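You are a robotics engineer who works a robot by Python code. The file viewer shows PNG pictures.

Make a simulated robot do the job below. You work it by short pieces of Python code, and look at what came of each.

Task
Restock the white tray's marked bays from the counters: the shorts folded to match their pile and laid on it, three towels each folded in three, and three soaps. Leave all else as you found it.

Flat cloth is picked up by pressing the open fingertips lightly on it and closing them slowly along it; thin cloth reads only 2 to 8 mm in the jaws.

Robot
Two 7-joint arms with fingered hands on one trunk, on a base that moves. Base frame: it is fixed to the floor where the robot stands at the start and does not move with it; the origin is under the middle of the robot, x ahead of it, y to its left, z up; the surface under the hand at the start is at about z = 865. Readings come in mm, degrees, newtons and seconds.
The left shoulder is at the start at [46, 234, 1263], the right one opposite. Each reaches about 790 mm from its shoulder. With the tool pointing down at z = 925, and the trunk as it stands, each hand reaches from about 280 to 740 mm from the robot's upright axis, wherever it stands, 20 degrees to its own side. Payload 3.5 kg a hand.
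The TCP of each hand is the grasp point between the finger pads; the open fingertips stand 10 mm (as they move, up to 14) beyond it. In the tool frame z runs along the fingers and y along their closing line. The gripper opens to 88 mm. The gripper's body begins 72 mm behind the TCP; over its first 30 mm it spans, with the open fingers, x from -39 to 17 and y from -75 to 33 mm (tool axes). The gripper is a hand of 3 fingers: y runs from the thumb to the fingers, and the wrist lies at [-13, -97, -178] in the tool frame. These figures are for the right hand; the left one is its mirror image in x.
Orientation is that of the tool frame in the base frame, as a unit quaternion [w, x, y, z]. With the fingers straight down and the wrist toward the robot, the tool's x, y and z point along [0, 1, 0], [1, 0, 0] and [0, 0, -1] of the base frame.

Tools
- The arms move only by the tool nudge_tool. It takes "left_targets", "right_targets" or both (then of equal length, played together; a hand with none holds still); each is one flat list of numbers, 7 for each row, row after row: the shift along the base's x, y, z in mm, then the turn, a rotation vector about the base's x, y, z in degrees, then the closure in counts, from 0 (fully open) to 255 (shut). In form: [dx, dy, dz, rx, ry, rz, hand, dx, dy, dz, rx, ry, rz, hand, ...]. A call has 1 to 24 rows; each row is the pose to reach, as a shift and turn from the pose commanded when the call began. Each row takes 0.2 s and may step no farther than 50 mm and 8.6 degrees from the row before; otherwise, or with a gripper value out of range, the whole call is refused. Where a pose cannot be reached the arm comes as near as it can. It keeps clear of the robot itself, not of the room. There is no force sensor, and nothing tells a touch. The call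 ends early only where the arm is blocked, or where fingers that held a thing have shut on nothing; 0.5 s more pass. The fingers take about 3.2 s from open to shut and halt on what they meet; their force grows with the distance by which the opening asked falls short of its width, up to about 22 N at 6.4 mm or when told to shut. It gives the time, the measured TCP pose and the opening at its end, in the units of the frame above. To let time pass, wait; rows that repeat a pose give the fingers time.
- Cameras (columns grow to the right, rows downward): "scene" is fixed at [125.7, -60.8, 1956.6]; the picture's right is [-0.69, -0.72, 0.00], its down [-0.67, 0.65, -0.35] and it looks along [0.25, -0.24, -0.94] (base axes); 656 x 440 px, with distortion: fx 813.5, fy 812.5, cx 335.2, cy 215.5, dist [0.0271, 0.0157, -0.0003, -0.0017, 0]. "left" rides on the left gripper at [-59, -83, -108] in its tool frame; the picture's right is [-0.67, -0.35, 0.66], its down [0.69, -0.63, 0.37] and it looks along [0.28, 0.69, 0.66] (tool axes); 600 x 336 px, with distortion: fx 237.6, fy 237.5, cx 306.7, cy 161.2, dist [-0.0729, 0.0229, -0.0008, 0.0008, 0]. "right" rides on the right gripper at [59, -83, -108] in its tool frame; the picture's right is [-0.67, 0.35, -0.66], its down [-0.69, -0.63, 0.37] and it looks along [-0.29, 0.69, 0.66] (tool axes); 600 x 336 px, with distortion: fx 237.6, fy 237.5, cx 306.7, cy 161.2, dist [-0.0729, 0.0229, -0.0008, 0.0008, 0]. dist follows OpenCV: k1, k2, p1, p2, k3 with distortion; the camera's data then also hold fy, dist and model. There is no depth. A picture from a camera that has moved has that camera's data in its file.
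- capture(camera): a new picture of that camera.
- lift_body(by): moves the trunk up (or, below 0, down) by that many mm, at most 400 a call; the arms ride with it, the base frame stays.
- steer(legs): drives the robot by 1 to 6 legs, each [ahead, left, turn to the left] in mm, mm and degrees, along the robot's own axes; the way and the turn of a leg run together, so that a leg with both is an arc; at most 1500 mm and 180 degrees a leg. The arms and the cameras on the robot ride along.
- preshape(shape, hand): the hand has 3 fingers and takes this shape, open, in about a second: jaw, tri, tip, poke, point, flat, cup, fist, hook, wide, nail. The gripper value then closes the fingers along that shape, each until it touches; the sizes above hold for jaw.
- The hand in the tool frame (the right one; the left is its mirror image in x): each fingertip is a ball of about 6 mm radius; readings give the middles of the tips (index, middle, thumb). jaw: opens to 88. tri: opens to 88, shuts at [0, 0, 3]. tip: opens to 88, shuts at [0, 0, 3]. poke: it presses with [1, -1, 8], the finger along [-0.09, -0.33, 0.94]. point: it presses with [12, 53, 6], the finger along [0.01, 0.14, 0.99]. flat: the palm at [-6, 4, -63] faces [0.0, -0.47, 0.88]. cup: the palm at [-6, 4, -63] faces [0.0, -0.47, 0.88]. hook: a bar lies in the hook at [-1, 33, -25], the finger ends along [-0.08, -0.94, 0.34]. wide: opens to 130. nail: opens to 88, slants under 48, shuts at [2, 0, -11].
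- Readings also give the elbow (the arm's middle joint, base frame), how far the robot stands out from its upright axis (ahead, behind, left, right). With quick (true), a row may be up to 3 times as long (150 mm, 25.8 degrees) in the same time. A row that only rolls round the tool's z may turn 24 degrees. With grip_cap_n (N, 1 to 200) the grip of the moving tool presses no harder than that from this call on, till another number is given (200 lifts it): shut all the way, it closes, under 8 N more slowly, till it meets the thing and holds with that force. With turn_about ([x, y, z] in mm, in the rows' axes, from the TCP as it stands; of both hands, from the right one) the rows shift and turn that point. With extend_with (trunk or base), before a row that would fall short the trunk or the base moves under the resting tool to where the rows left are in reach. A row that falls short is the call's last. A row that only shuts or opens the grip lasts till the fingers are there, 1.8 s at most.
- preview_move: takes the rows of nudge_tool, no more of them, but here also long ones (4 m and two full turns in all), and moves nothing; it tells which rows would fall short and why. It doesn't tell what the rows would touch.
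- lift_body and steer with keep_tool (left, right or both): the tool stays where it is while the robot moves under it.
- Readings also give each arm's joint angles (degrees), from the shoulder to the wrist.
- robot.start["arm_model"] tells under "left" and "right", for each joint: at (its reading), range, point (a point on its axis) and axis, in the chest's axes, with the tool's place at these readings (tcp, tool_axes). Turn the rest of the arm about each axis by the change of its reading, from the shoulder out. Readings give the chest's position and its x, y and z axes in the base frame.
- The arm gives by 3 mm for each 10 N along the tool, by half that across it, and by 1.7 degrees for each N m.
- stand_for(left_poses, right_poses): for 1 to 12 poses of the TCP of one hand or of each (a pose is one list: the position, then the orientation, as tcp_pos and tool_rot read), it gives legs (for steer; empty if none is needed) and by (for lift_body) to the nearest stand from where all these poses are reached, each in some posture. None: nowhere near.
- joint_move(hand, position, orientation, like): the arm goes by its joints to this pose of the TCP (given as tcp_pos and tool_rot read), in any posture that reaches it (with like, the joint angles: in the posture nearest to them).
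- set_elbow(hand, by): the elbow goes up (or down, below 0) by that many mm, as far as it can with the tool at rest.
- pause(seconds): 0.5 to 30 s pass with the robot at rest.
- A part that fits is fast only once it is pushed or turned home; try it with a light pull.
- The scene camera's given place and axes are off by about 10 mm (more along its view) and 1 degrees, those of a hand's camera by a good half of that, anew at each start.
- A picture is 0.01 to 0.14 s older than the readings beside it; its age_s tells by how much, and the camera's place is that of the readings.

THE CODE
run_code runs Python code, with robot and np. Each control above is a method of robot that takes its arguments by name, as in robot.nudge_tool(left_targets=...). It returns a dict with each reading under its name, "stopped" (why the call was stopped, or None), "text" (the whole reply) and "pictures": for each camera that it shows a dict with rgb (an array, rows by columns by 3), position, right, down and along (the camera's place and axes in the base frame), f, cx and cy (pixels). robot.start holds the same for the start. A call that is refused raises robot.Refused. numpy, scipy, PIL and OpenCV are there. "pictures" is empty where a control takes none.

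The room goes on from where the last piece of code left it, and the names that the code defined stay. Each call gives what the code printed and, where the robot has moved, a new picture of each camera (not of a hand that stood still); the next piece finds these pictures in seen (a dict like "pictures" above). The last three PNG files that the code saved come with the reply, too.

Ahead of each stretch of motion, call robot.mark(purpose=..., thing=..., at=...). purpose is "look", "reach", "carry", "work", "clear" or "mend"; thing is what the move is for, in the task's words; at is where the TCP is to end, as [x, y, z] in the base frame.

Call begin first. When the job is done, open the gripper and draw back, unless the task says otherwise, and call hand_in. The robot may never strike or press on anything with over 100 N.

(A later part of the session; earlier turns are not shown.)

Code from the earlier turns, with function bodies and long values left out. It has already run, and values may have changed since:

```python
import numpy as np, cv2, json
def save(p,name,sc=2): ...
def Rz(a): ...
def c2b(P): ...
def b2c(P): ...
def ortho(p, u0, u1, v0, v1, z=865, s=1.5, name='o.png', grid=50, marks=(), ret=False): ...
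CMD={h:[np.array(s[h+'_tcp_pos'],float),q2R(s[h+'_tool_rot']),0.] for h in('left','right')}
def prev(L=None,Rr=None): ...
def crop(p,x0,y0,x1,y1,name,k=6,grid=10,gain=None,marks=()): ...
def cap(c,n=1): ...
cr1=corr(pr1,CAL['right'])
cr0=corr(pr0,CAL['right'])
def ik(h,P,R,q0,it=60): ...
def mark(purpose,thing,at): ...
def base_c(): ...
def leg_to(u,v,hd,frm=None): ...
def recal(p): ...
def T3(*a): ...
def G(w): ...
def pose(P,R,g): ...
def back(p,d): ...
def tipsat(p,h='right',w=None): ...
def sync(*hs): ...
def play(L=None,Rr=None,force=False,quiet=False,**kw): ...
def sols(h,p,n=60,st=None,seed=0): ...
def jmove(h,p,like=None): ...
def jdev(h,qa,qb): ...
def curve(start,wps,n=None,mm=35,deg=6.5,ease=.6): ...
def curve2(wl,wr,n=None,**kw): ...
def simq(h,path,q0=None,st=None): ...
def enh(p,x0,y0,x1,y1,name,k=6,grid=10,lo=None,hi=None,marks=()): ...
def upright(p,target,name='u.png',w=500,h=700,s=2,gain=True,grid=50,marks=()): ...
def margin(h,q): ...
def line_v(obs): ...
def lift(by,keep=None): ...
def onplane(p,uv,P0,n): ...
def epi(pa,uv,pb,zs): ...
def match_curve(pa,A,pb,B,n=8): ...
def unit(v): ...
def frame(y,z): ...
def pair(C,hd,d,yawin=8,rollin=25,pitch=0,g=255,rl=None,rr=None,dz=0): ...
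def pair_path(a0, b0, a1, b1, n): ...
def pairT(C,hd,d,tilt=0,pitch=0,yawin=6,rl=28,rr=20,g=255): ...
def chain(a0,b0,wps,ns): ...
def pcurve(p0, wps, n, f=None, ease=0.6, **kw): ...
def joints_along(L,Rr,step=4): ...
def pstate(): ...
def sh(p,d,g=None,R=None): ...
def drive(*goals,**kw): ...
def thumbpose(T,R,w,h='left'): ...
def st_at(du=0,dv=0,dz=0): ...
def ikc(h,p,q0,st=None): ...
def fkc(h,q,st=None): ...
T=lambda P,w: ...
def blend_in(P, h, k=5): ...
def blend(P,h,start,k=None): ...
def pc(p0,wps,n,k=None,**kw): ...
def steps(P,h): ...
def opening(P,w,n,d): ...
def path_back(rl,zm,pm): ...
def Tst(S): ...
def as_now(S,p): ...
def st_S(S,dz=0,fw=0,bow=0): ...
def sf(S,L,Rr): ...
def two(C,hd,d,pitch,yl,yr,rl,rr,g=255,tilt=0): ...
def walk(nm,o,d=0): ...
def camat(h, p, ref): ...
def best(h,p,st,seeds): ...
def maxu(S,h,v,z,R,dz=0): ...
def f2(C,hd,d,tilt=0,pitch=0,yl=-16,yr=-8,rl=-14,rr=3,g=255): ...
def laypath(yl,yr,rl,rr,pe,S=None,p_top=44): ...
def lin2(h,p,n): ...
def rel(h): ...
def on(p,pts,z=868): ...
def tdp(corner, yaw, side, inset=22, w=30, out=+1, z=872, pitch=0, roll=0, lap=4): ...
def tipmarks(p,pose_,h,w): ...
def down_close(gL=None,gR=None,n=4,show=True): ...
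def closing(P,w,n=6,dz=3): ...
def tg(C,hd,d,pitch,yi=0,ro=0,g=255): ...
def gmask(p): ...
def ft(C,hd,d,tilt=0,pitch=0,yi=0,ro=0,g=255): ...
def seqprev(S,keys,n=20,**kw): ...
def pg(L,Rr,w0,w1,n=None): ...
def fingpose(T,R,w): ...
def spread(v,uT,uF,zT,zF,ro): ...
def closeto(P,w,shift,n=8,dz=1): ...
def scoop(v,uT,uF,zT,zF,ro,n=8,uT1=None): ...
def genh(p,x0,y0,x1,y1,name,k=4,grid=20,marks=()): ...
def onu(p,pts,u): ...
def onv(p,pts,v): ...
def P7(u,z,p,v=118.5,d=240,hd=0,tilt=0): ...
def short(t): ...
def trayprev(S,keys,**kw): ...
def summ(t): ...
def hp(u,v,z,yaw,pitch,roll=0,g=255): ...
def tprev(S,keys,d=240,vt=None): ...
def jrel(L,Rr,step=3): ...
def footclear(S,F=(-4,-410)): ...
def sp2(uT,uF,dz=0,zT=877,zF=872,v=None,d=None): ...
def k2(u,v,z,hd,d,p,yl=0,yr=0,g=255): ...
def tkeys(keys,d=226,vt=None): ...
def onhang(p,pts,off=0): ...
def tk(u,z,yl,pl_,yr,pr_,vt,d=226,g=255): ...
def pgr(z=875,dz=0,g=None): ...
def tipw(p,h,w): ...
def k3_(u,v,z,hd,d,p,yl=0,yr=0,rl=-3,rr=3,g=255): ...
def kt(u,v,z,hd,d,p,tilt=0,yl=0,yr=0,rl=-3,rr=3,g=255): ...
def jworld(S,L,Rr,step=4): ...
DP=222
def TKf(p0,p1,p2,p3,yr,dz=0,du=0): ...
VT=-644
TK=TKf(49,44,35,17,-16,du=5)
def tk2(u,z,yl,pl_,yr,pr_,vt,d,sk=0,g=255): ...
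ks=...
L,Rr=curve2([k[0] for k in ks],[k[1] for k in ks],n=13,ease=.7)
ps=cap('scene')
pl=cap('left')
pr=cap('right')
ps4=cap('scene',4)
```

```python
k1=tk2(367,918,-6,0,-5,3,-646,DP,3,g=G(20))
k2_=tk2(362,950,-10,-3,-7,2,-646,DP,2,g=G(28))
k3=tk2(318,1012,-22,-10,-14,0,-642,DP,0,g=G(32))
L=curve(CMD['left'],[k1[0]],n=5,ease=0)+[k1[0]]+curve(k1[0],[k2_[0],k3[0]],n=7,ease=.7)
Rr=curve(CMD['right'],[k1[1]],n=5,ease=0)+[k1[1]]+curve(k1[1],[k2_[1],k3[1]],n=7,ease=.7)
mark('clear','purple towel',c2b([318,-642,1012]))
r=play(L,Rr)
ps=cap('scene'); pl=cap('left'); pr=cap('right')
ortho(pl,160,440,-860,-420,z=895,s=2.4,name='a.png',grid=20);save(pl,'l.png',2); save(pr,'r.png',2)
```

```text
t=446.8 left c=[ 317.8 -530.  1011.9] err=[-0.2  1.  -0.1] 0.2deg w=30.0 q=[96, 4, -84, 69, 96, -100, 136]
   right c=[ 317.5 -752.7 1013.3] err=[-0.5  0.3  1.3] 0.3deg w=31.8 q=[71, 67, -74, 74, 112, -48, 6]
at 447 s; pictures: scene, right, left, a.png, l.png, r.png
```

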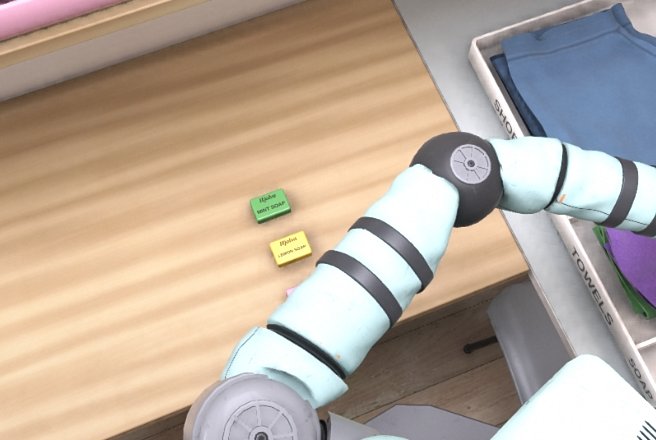

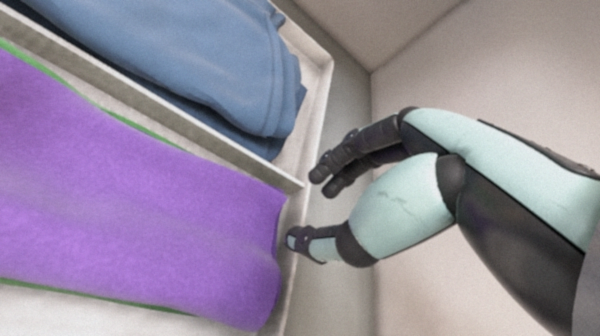

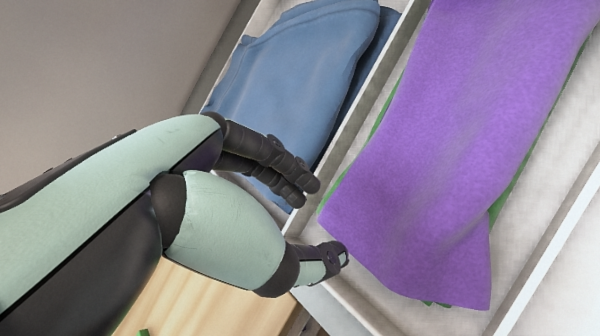

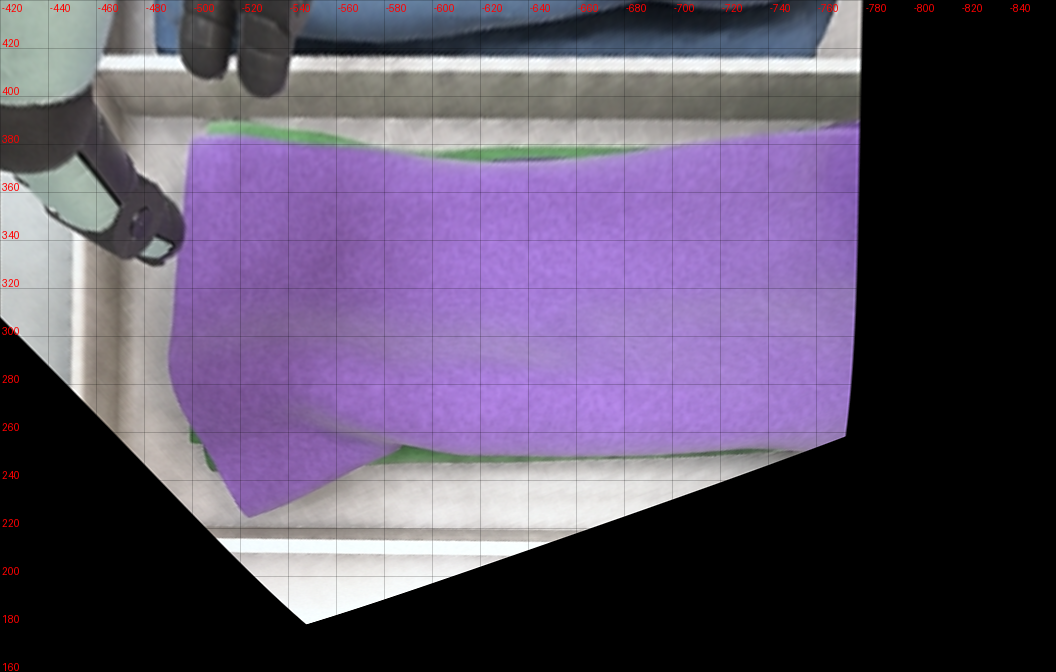

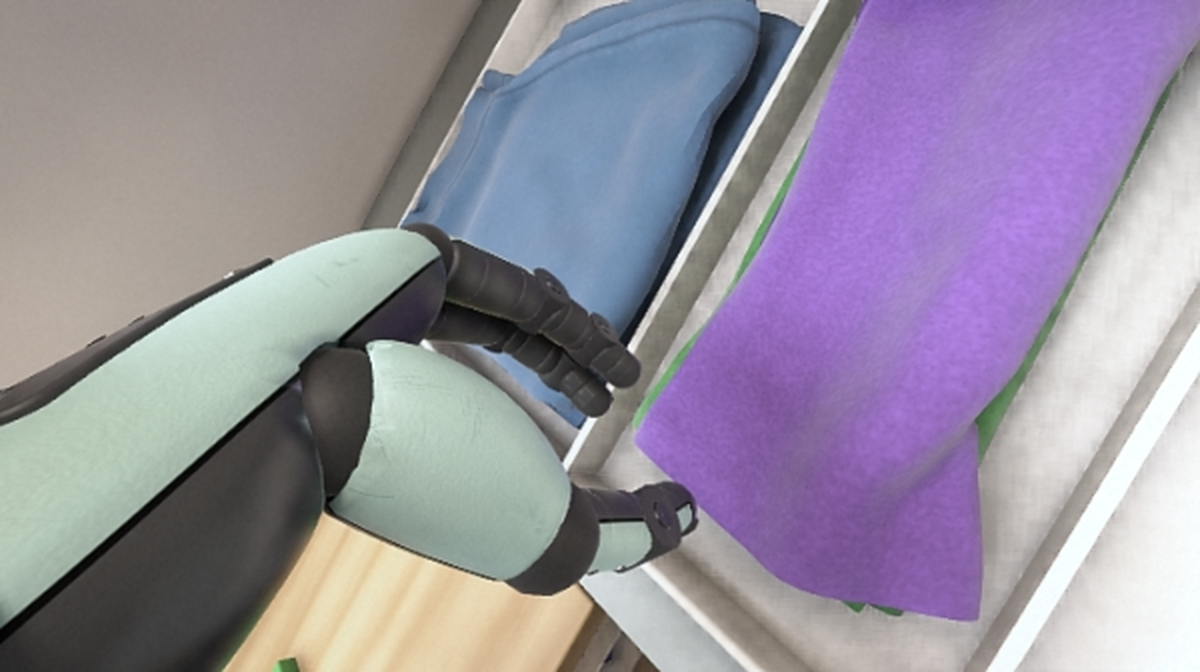

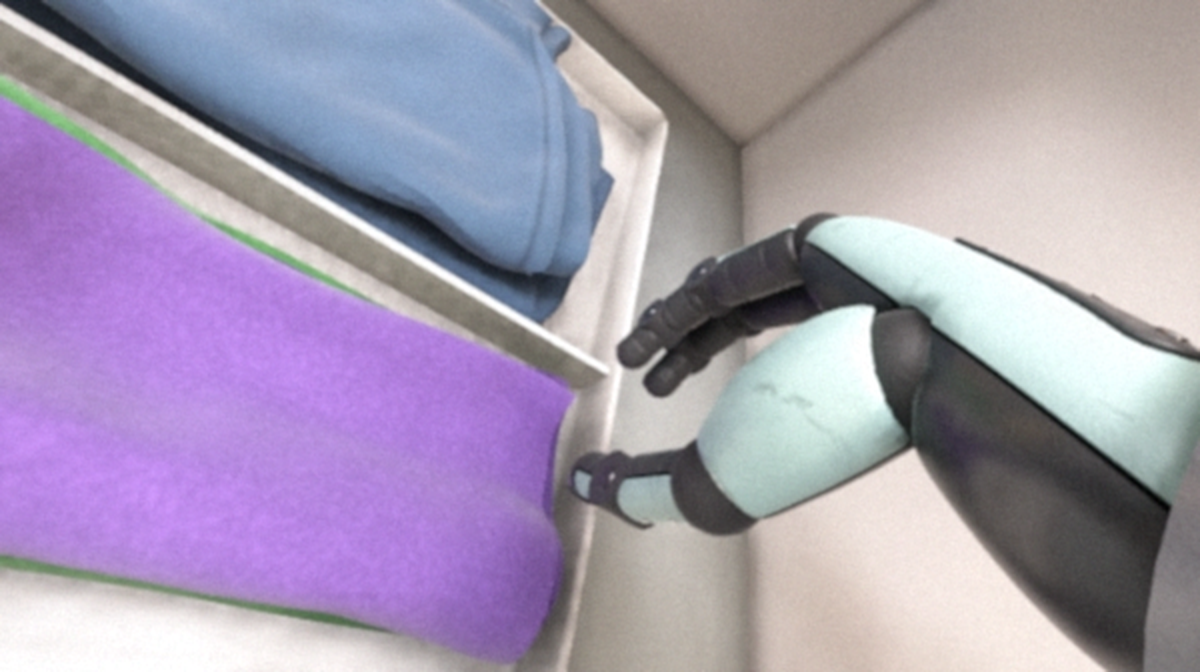

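```python
pr4=cap('right',4);pl4=cap('left',4);ps4=cap('scene',4)
enh(pr4,200,170,320,336,'a.png',k=6,lo=40,hi=230)
crop(ps4,580,210,656,340,'b.png',k=8)
pts=[(573/2,395/2),(558/2,425/2),(551/2,480/2),(553/2,520/2),(562/2,555/2),(556/2,590/2),(535/2,635/2),(512/2,662/2)]
for v in(-795,-802): print(v,onv(pr4,pts,v).tolist())
pts=[(637/2,440/2),(700/2,512/2),(740/2,550/2),(780/2,582/2),(850/2,602/2),(978/2,618/2)]
for v in(-500,-510): print(v,onv(pl4,pts,v).tolist())
print(b2c(pl4['position']),b2c(pr4['position']))
```

```text
-795 [[381.5, -795.0, 901.4], [364.6, -795.0, 892.5], [330.7, -795.0, 900.2], [308.9, -795.0, 911.7], [292.2, -795.0, 926.4], [278.0, -795.0, 927.5], [260.8, -795.0, 918.7], [249.9, -795.0, 905.0]]
-802 [[389.2, -802.0, 888.5], [371.3, -802.0, 879.1], [335.4, -802.0, 887.3], [312.3, -802.0, 899.5], [294.6, -802.0, 915.0], [279.6, -802.0, 916.2], [261.4, -802.0, 906.9], [249.8, -802.0, 892.4]]
-500 [[383.4, -500.0, 888.6], [321.3, -500.0, 922.7], [298.0, -500.0, 929.7], [280.3, -500.0, 930.0], [259.5, -500.0, 891.4], [202.0, -500.0, 732.7]]
-510 [[361.3, -510.0, 929.0], [309.9, -510.0, 957.2], [290.6, -510.0, 963.0], [276.0, -510.0, 963.2], [258.8, -510.0, 931.3], [211.2, -510.0, 800.0]]
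[ 255.1 -558.  1122.5] [ 251.2 -677.1 1117.9]
at 447 s; pictures: a.png, b.png
```

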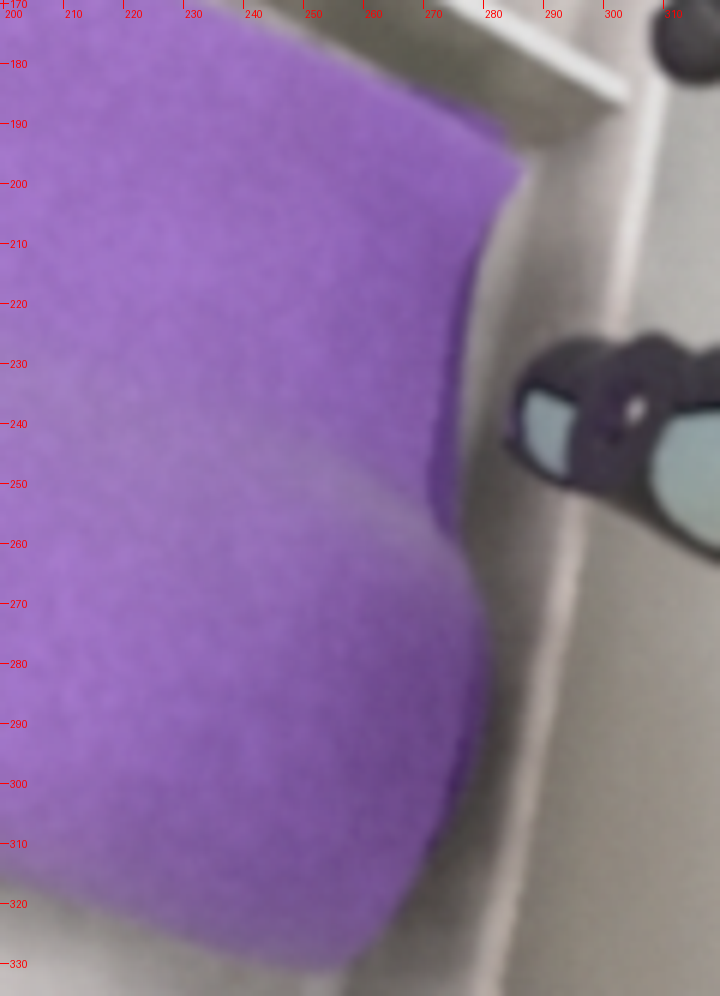

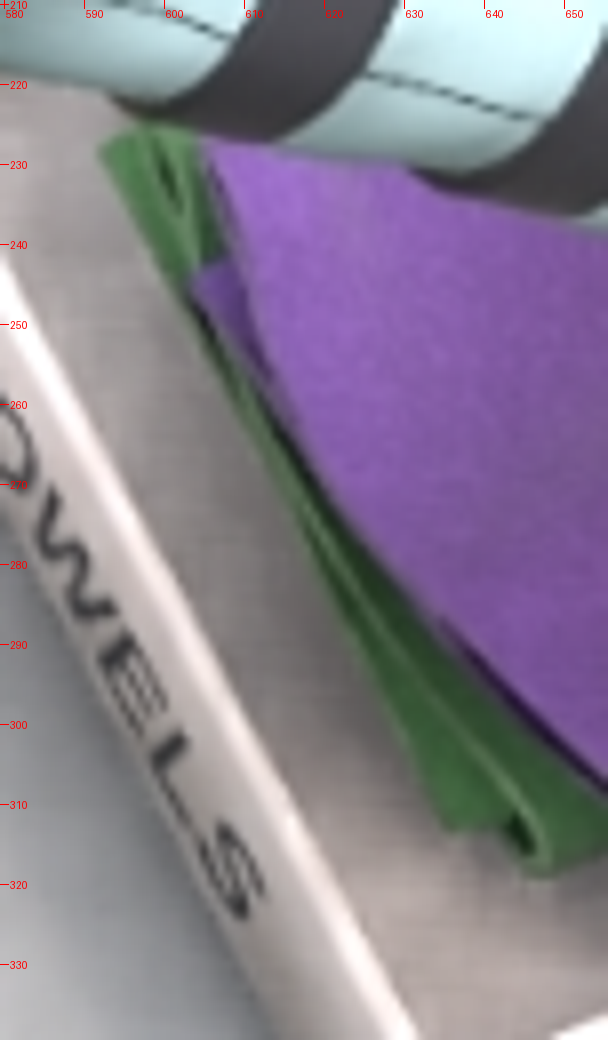

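```python
def pat(u,z,g=255,vl=-565,vr=-730): return hp(u,vl,z,-22,-6,-3,g),hp(u,vr,z,-10,0,3,g)
ks=[pat(296,965,G(8)),pat(289,936)]
L,Rr=curve2([k[0] for k in ks],[k[1] for k in ks],n=7,ease=.5)
k1=pat(274,907)
L1=curve(L[-1],[k1[0]],n=6,ease=.5);R1=curve(Rr[-1],[k1[1]],n=6,ease=.5)
k3=pat(280,935);k4=pat(300,1005,G(20),-535,-750)
L2=curve(L1[-1],[k3[0],k4[0]],n=8,ease=.7);R2=curve(R1[-1],[k3[1],k4[1]],n=8,ease=.7)
print(summ(prev(L+L1+L2,Rr+R1+R2)))
mark('mend','purple towel',c2b([274,-647,907]))
r=play(L+L1,Rr+R1)
ps=cap('scene'); pl=cap('left'); pr=cap('right')
crop(ps,560,180,656,360,'a.png',k=5);save(pl,'l.png',2); save(pr,'r.png',2)
```

```text
l 9-15 the arm would meet the robot
Traceback (most recent call last):
  File "code223", line 11, in <module>
    r=play(L+L1,Rr+R1)
  File "code21", line 11, in play
    if not t.startswith('every row'): raise RuntimeError('NOT MOVED: '+t)
                                      ^^^^^^^^^^^^^^^^^^^^^^^^^^^^^^^^^^^
RuntimeError: NOT MOVED: left hand would fall short: row 9, 10, 11, 12, 13 (row 9: the arm would meet the robot's body; short by 6.0 mm and 0.0 degrees; the last pose is in reach with the trunk moved by -100.0 mm; with extend_with the robot looks for a place from which the rows are in reach)
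at 447 s; pictures: scene
```

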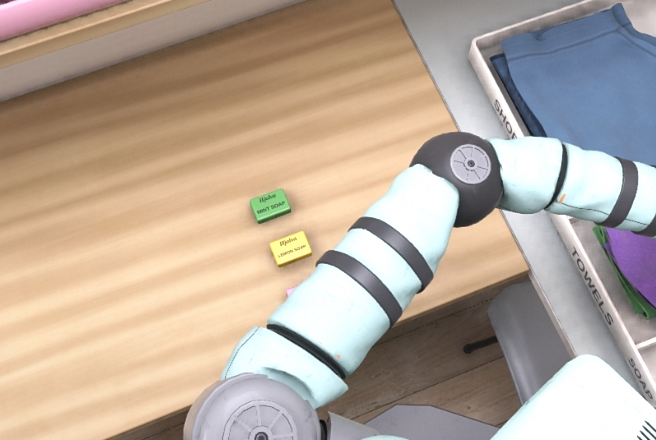

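```python
def pat(u,z,g=255,vl=-565,vr=-730,yl=-42): return hp(u,vl,z,yl,-4,-3,g),hp(u,vr,z,-14,0,3,g)
ks=[pat(296,965,G(8),yl=-36),pat(289,936)]
L,Rr=curve2([k[0] for k in ks],[k[1] for k in ks],n=7,ease=.5)
k1=pat(274,907)
L1=curve(L[-1],[k1[0]],n=6,ease=.5);R1=curve(Rr[-1],[k1[1]],n=6,ease=.5)
print(summ(prev(L+L1,Rr+R1)))
r=play(L+L1,Rr+R1)
ps=cap('scene'); pl=cap('left'); pr=cap('right')
crop(ps,560,180,656,360,'a.png',k=5);save(pl,'l.png',2); save(pr,'r.png',2)
```

```text
OK
t=450.0 left c=[ 274.3 -564.1  907.4] err=[0.3 0.9 0.4] 0.2deg w=0.0 q=[86, -9, -90, 55, 73, -78, 115]
   right c=[ 273.9 -729.2  910.3] err=[-0.1  0.8  3.3] 0.1deg w=0.0 q=[58, 68, -76, 80, 102, -34, 4]
at 450 s; pictures: scene, right, left, a.png, l.png, r.png
```

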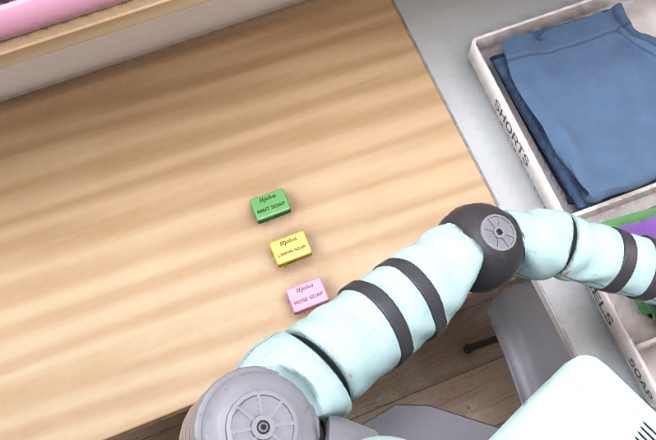

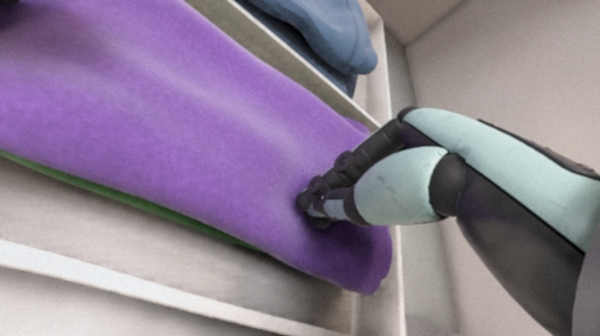

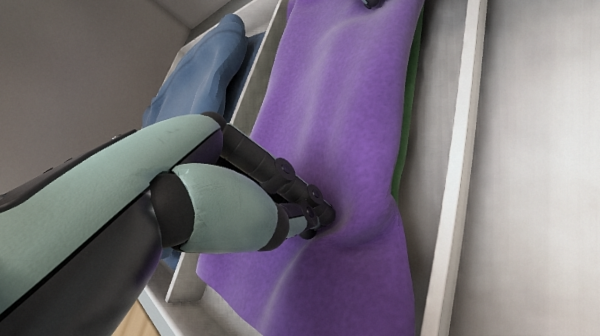

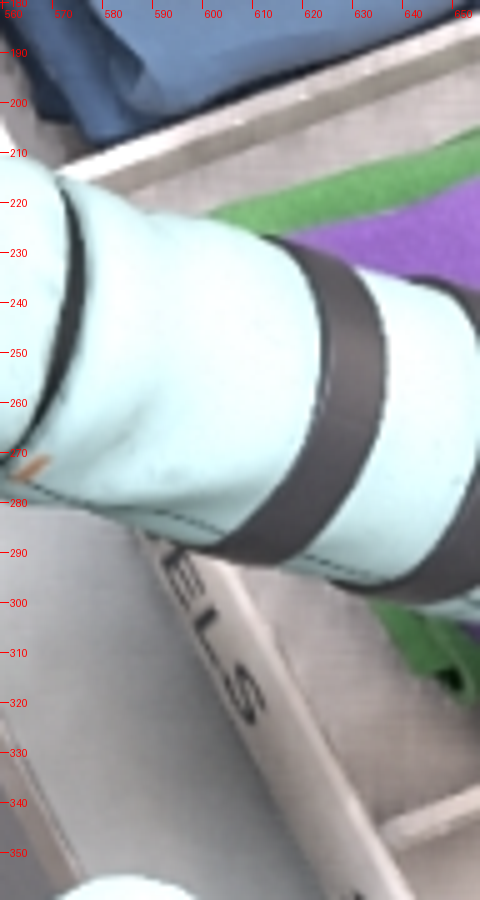

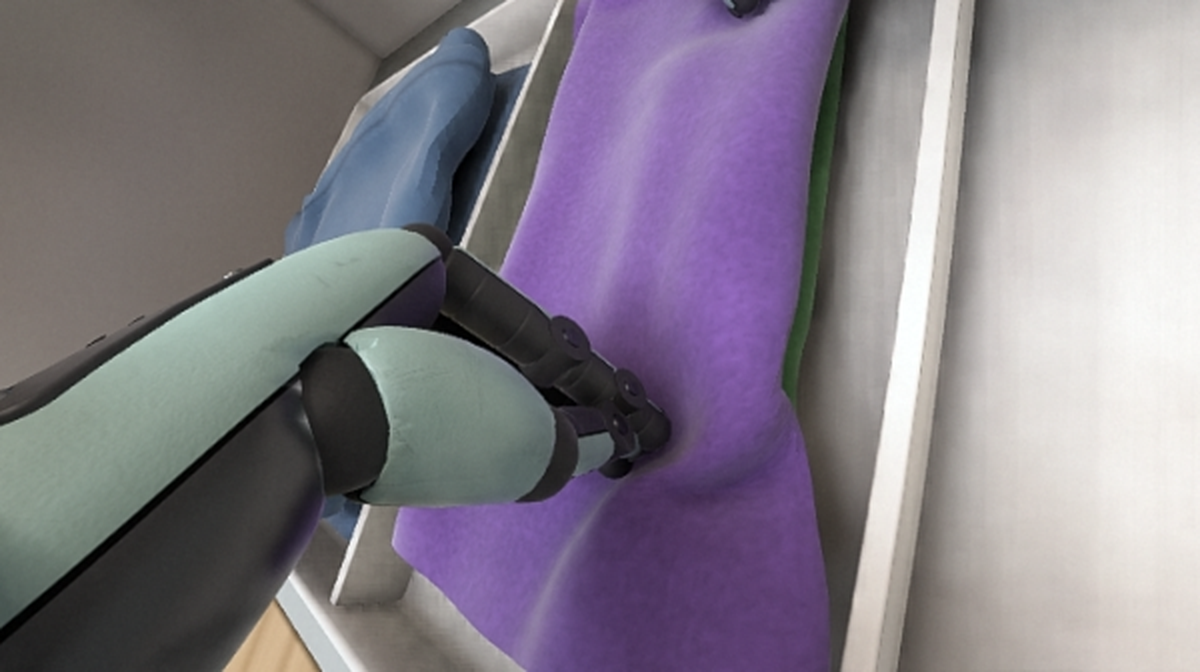

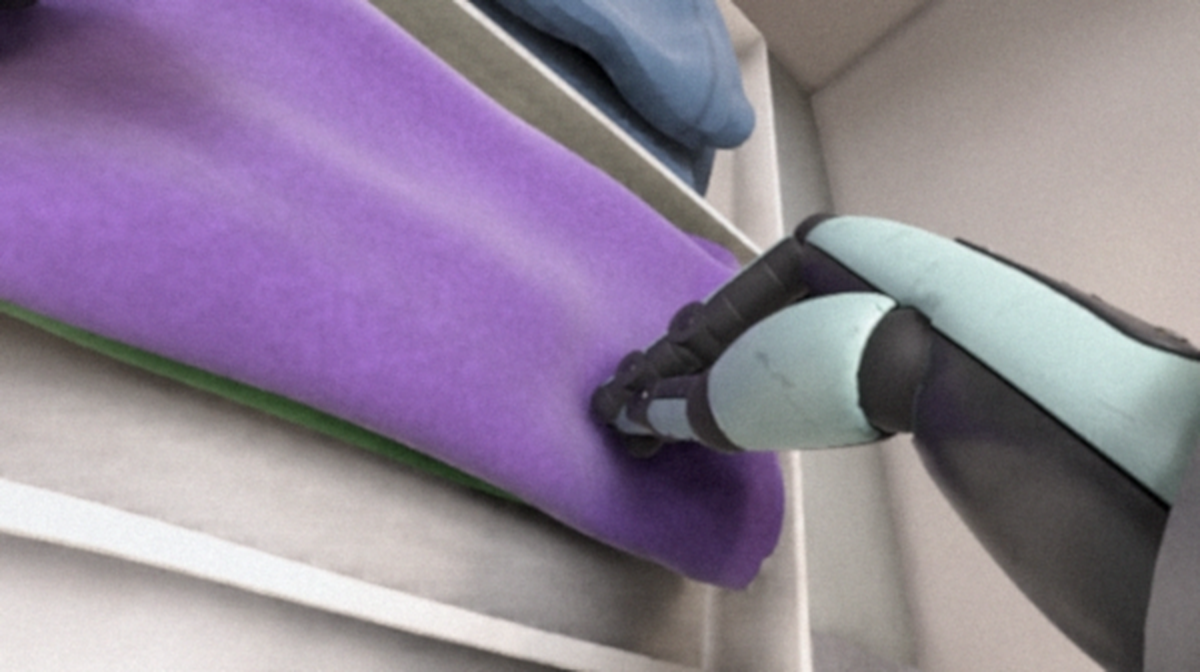

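```python
k3=pat(276,935);k4=(hp(305,-540,1012,-30,-10,-3,G(20)),hp(305,-750,1012,-14,0,3,G(20)))
L2,R2=curve2([k3[0],k4[0]],[k3[1],k4[1]],n=9,ease=.7)
mark('clear','purple towel',c2b([305,-645,1012]))
r=play(L2,R2)
ps=cap('scene'); pl=cap('left',2); pr=cap('right',2)
ortho(pl,160,440,-860,-420,z=897,s=2.4,name='a.png',grid=20);save(pl,'l.png',2); save(pr,'r.png',2)
```

```text
t=452.4 left c=[ 305.  -539.6 1012. ] err=[-0.   0.4  0. ] 0.0deg w=19.2 q=[97, 3, -84, 68, 95, -94, 127]
   right c=[ 304.6 -749.6 1012.6] err=[-0.4  0.4  0.6] 0.3deg w=17.2 q=[70, 70, -74, 77, 112, -48, 7]
at 452 s; pictures: scene, right, left, a.png, l.png, r.png
```

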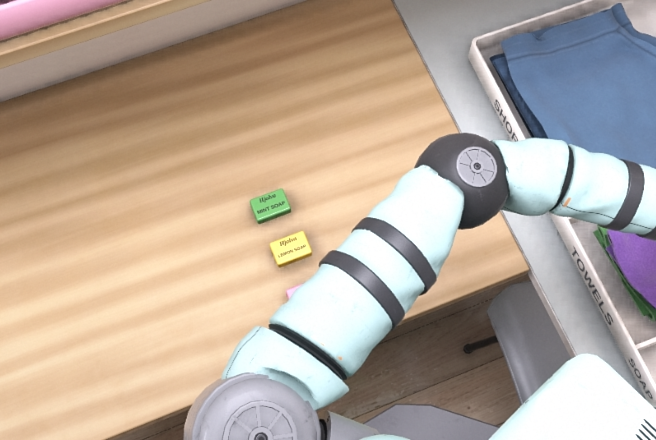

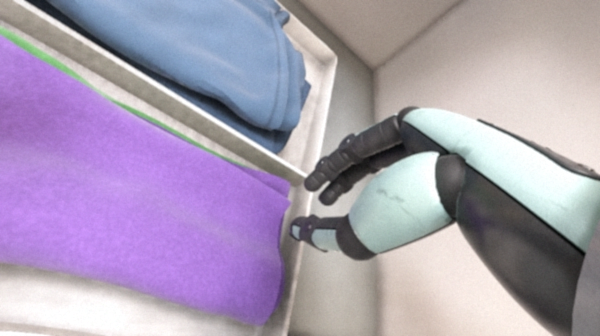

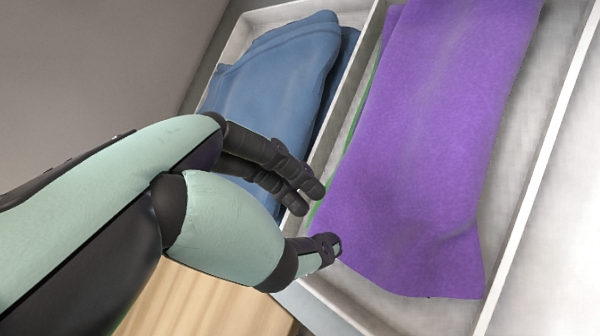

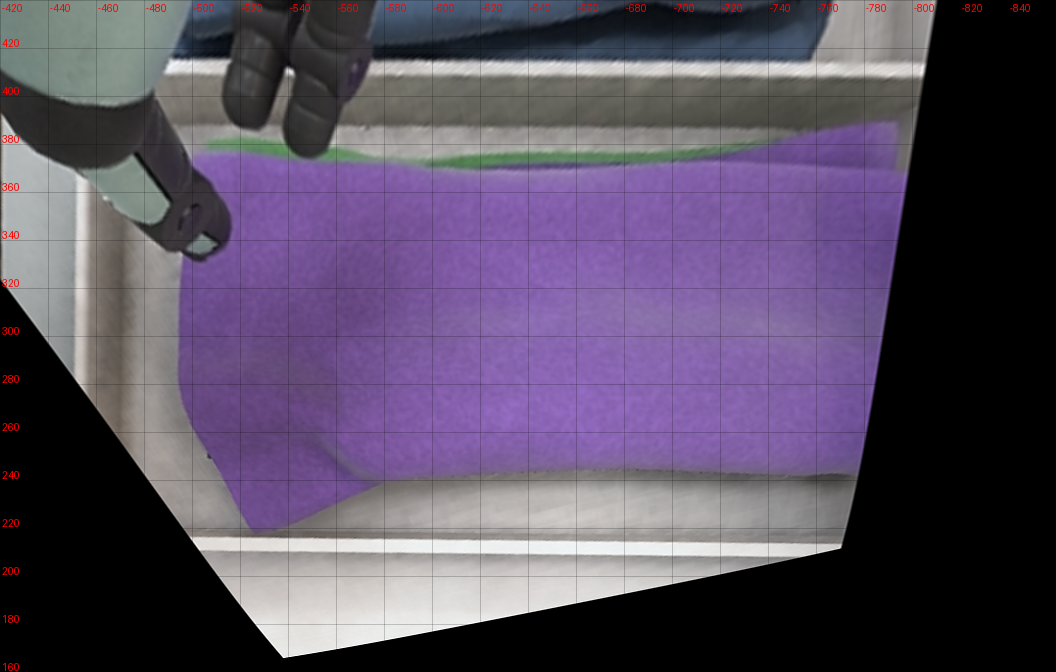

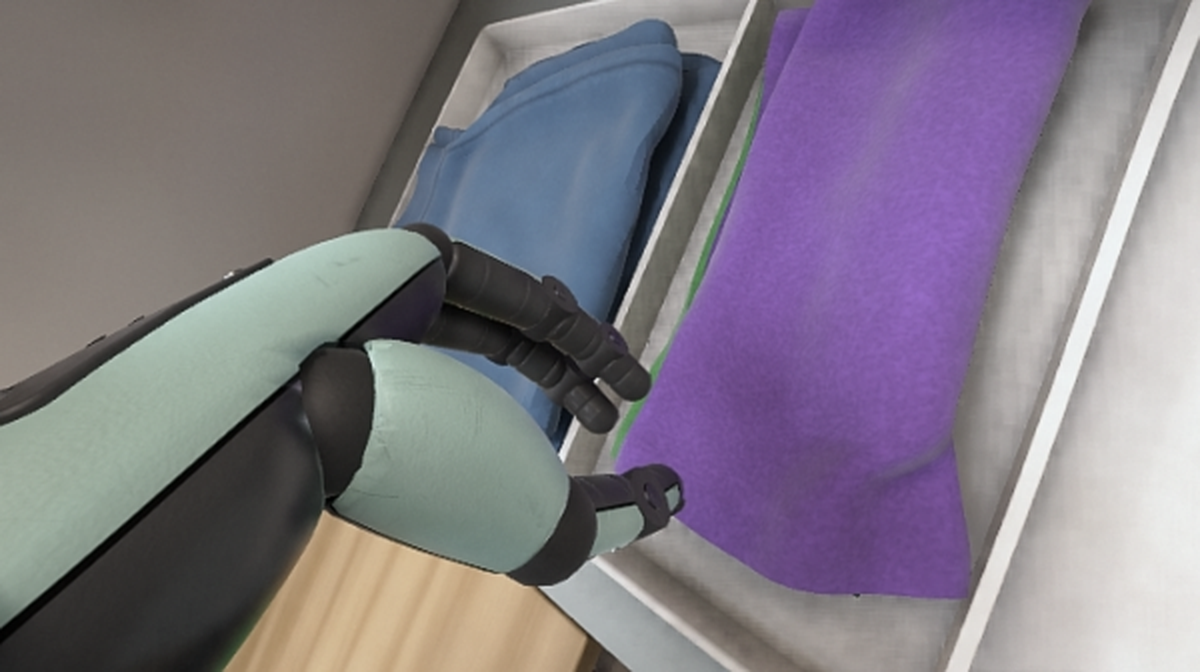

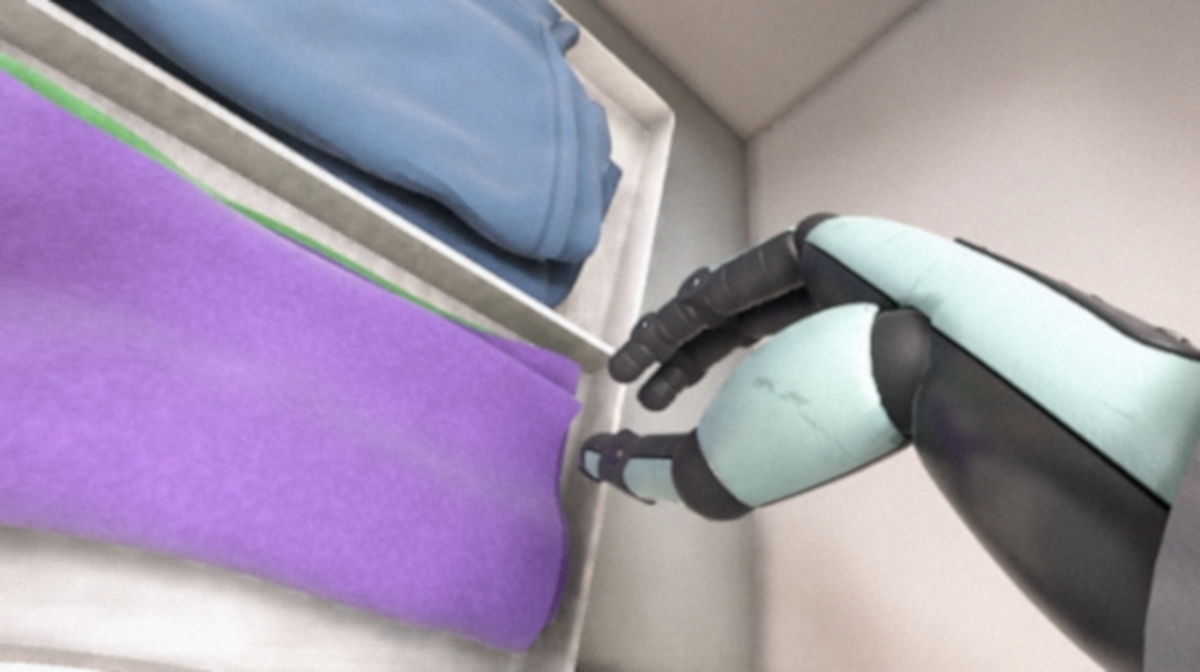

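```python
pts=[(580/2,403/2),(568/2,430/2),(560/2,470/2),(563/2,510/2),(569/2,545/2),(562/2,590/2),(545/2,630/2),(527/2,651/2)]
for v in(-797,-803): print(v,onv(pr,pts,v).tolist())
print(T3((pl,(778/2,10/2)),(pr,(577/2,365/2))))
ps4=cap('scene',4);crop(ps4,580,210,656,340,'b.png',k=8)
enh(pr,220,160,320,336,'a.png',k=6,lo=40,hi=230)
save(cr1,'r.png',2);print(b2c(cr1['position']))
```

```text
-797 [[365.5, -797.0, 899.8], [349.8, -797.0, 893.5], [325.5, -797.0, 895.4], [302.4, -797.0, 908.1], [284.9, -797.0, 920.4], [265.9, -797.0, 922.5], [250.1, -797.0, 915.7], [241.4, -797.0, 904.8]]
-803 [[371.7, -803.0, 889.1], [355.3, -803.0, 882.5], [329.7, -803.0, 884.6], [305.5, -803.0, 897.8], [287.1, -803.0, 910.8], [267.2, -803.0, 912.9], [250.7, -803.0, 905.8], [241.5, -803.0, 894.4]]
(array([ 385. , -786.8,  903.6]), array([0., 0.]))
[ 420.1 -248.  1289.6]
at 452 s; pictures: b.png, a.png, r.png
```

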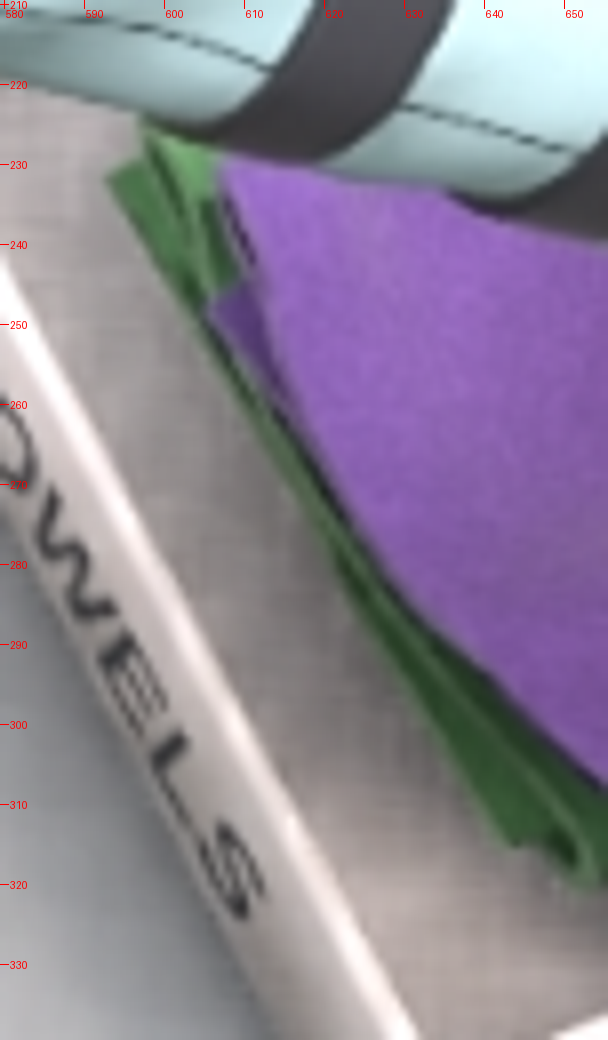

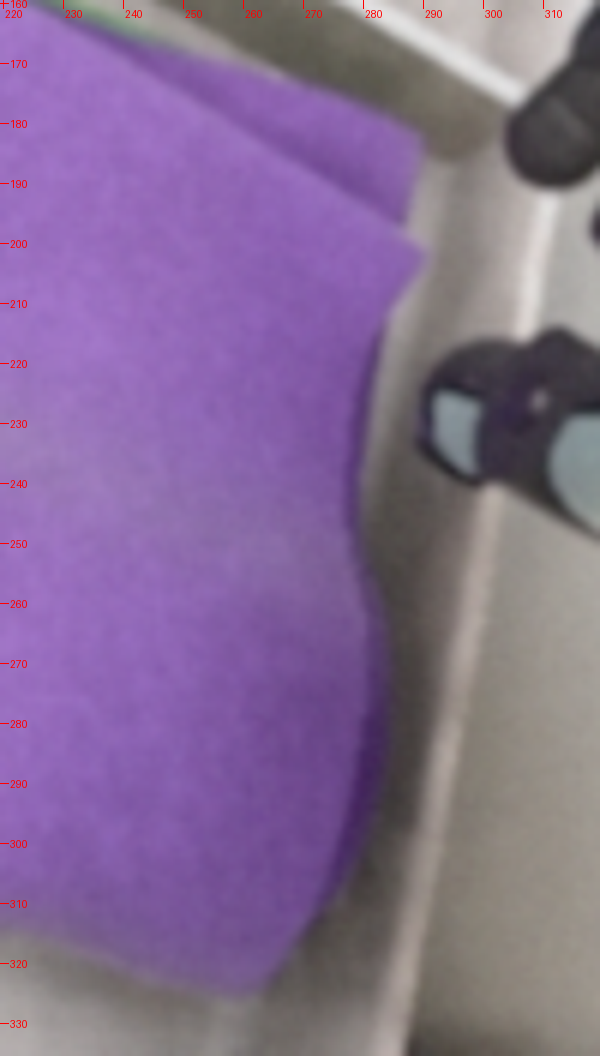

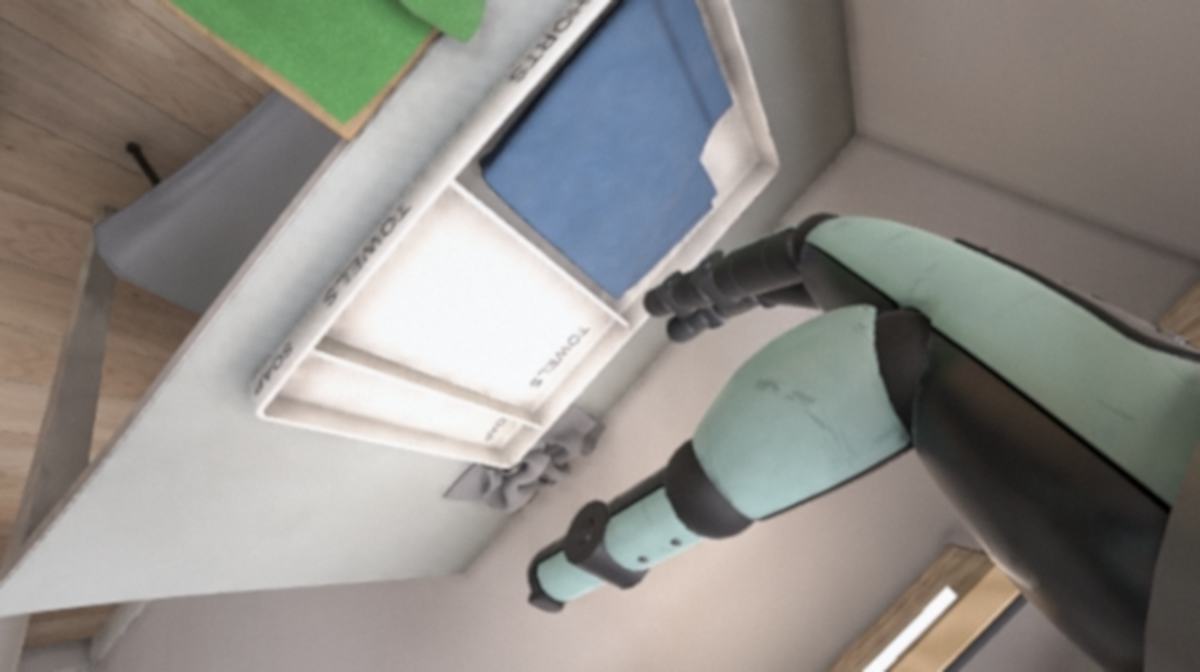

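```python
enh(cr1,205,190,315,270,'a.png',k=11)
save(cr0,'b.png',2);print(b2c(cr0['position']))
ortho(cr1,-60,300,-1020,-740,z=875,s=3,name='c.png',grid=20)
```

```text
[ 387.3 -217.3 1179.8]
at 452 s; pictures: a.png, b.png, c.png
```

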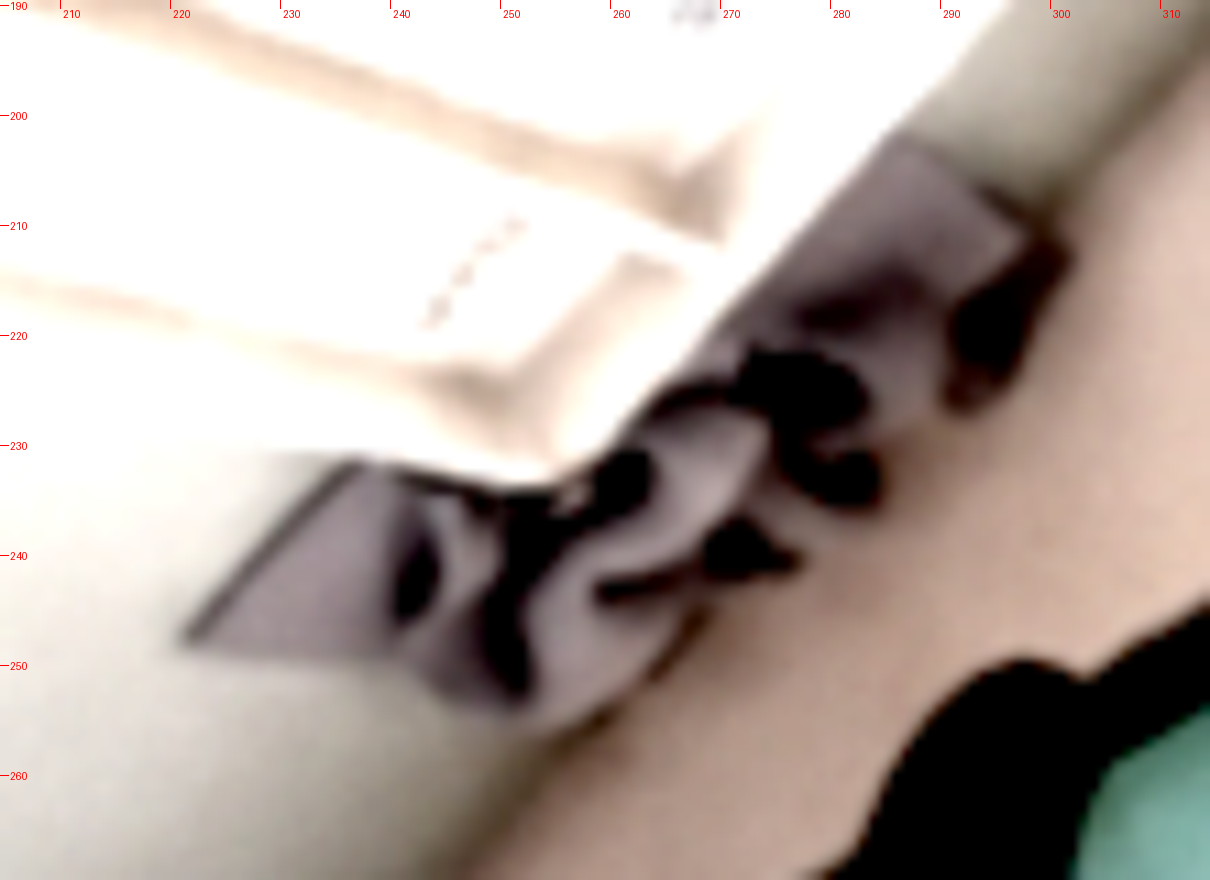

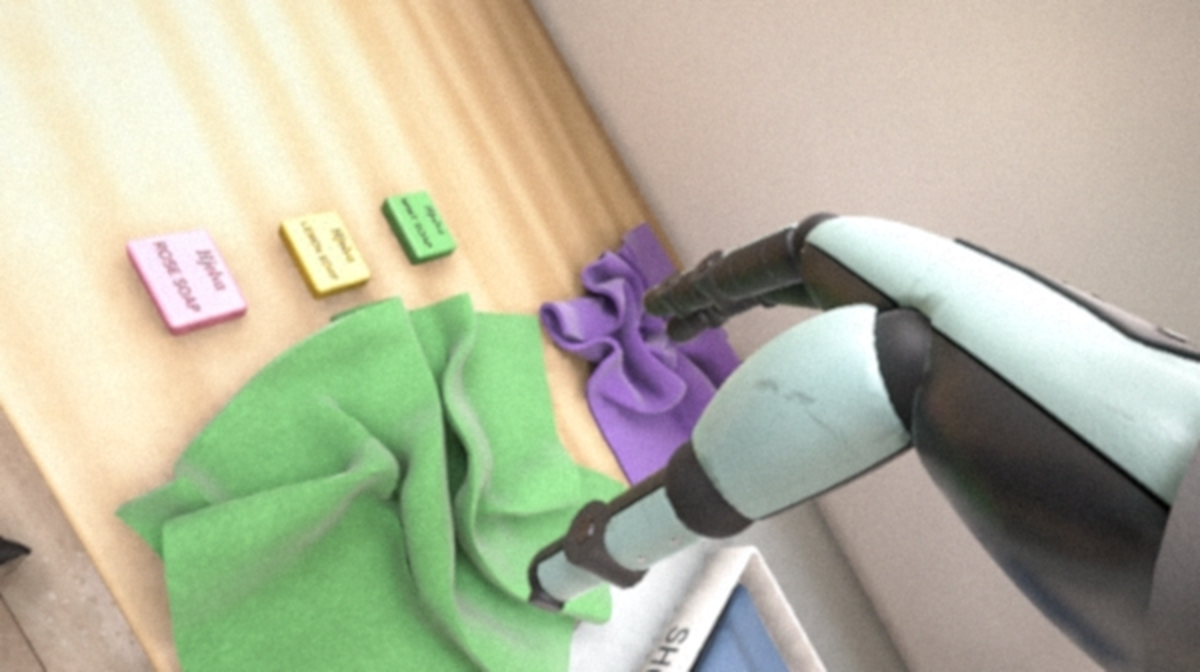

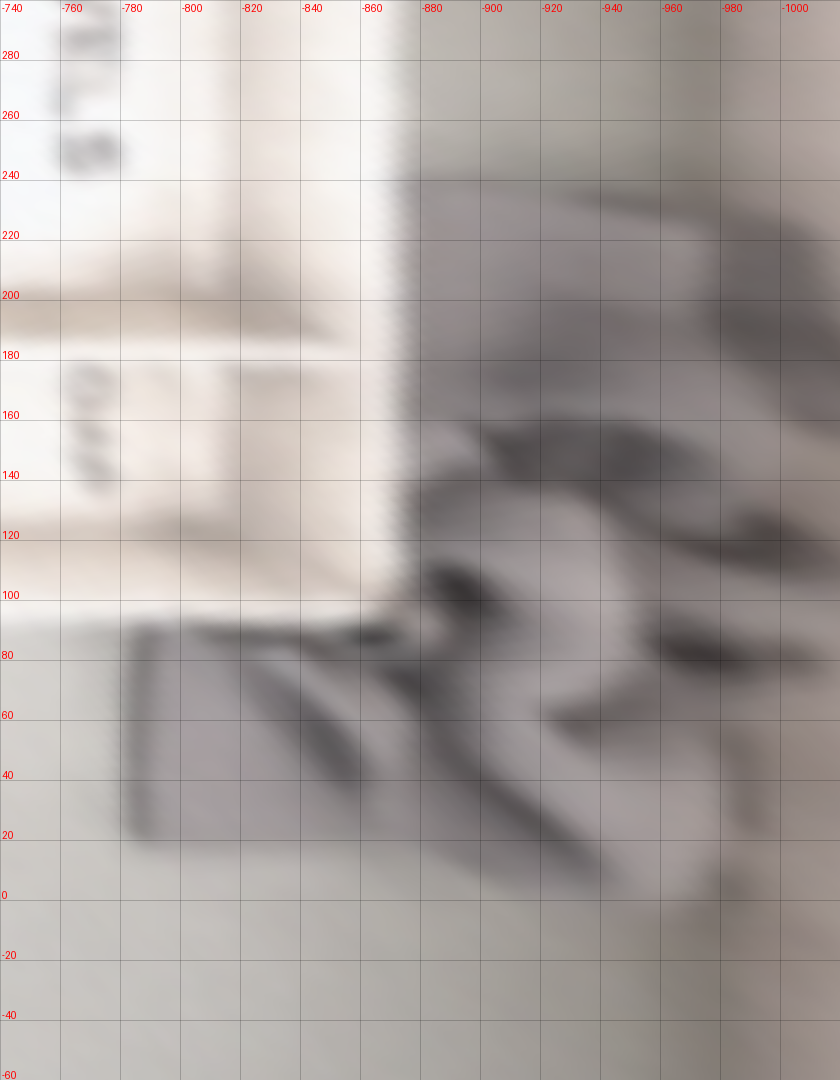

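```python
SG=(135,-158,-88)
def pathclear(goals):
    f=base_c();o=[]
    for g in goals:
        leg=leg_to(*g,frm=f)
        for t in np.linspace(0,1,9)[1:]:
            a=np.radians(leg[2]*t);d=np.array(leg[:2])*t
            if abs(a)>1e-4: d=np.array([[np.sin(a),-(1-np.cos(a))],[1-np.cos(a),np.sin(a)]])/a@d
            p=np.array(f[:2])+Rz(np.radians(f[2]))[:2,:2]@d;S_=(p[0],p[1],f[2]+leg[2]*t)
            h=np.radians(S_[2]);col=np.array([[146,172],[146,-172],[-150,172]])@Rz(h)[:2,:2].T+p
            o.append((np.round(S_).astype(int).tolist(),footclear(S_),int(365-col[:,0].max()),int(col[:,1].min()+390)))
        f=g
    return o
for x in pathclear([(140,-122,-72),SG]): print(x)
tl=hp(215,-735,1045,-90,5,-3,G(30));tr=hp(5,-725,1045,-90,5,3,G(30))
L,Rr=curve2([as_now(SG,tl)],[as_now(SG,tr)],n=12,ease=.8);print(len(L),summ(prev(L,Rr)),b2c(L[-1][0]),b2c(Rr[-1][0]));jworld(SG,L,Rr,12)
```

```text
([65, -117, -43], 61, 75, 47)
([76, -115, -47], 58, 63, 50)
([87, -114, -52], 55, 52, 54)
([98, -114, -56], 51, 43, 57)
([108, -115, -60], 46, 34, 62)
([119, -117, -64], 40, 27, 66)
([130, -119, -68], 33, 21, 71)
([140, -122, -72], 26, 16, 75)
([140, -127, -74], 17, 19, 75)
([140, -131, -76], 10, 23, 75)
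([139, -136, -78], 11, 27, 75)
([139, -140, -80], 13, 31, 76)
([138, -145, -82], 15, 36, 76)
([137, -149, -84], 17, 41, 77)
([136, -154, -86], 18, 47, 78)
([135, -158, -88], 19, 53, 80)
12 OK [ 540.9 -439.9 1045. ] [ 394.8 -591.  1045. ]
l 0 [ 97   4 -85  68  94 -93 126] 0 tcp [  -8. -627. 1013.] elb [ 275. -486. 1258.] wr [   4. -562. 1202.]
l 11 [ 88  42 -84  92  71 -74 102] 0 tcp [ 215. -735. 1045.] elb [ 478. -480. 1271.] wr [ 235. -624. 1214.]
r 0 [ 70  69 -75  78 110 -47   9] 0 tcp [-168. -761. 1013.] elb [-323. -419. 1250.] wr [-230. -683. 1187.]
r 11 [ 84  56 -83 103  69 -73 102] 0 tcp [   5. -725. 1045.] elb [-257. -472. 1275.] wr [ -14. -613. 1214.]
at 452 s; pictures: scene
```

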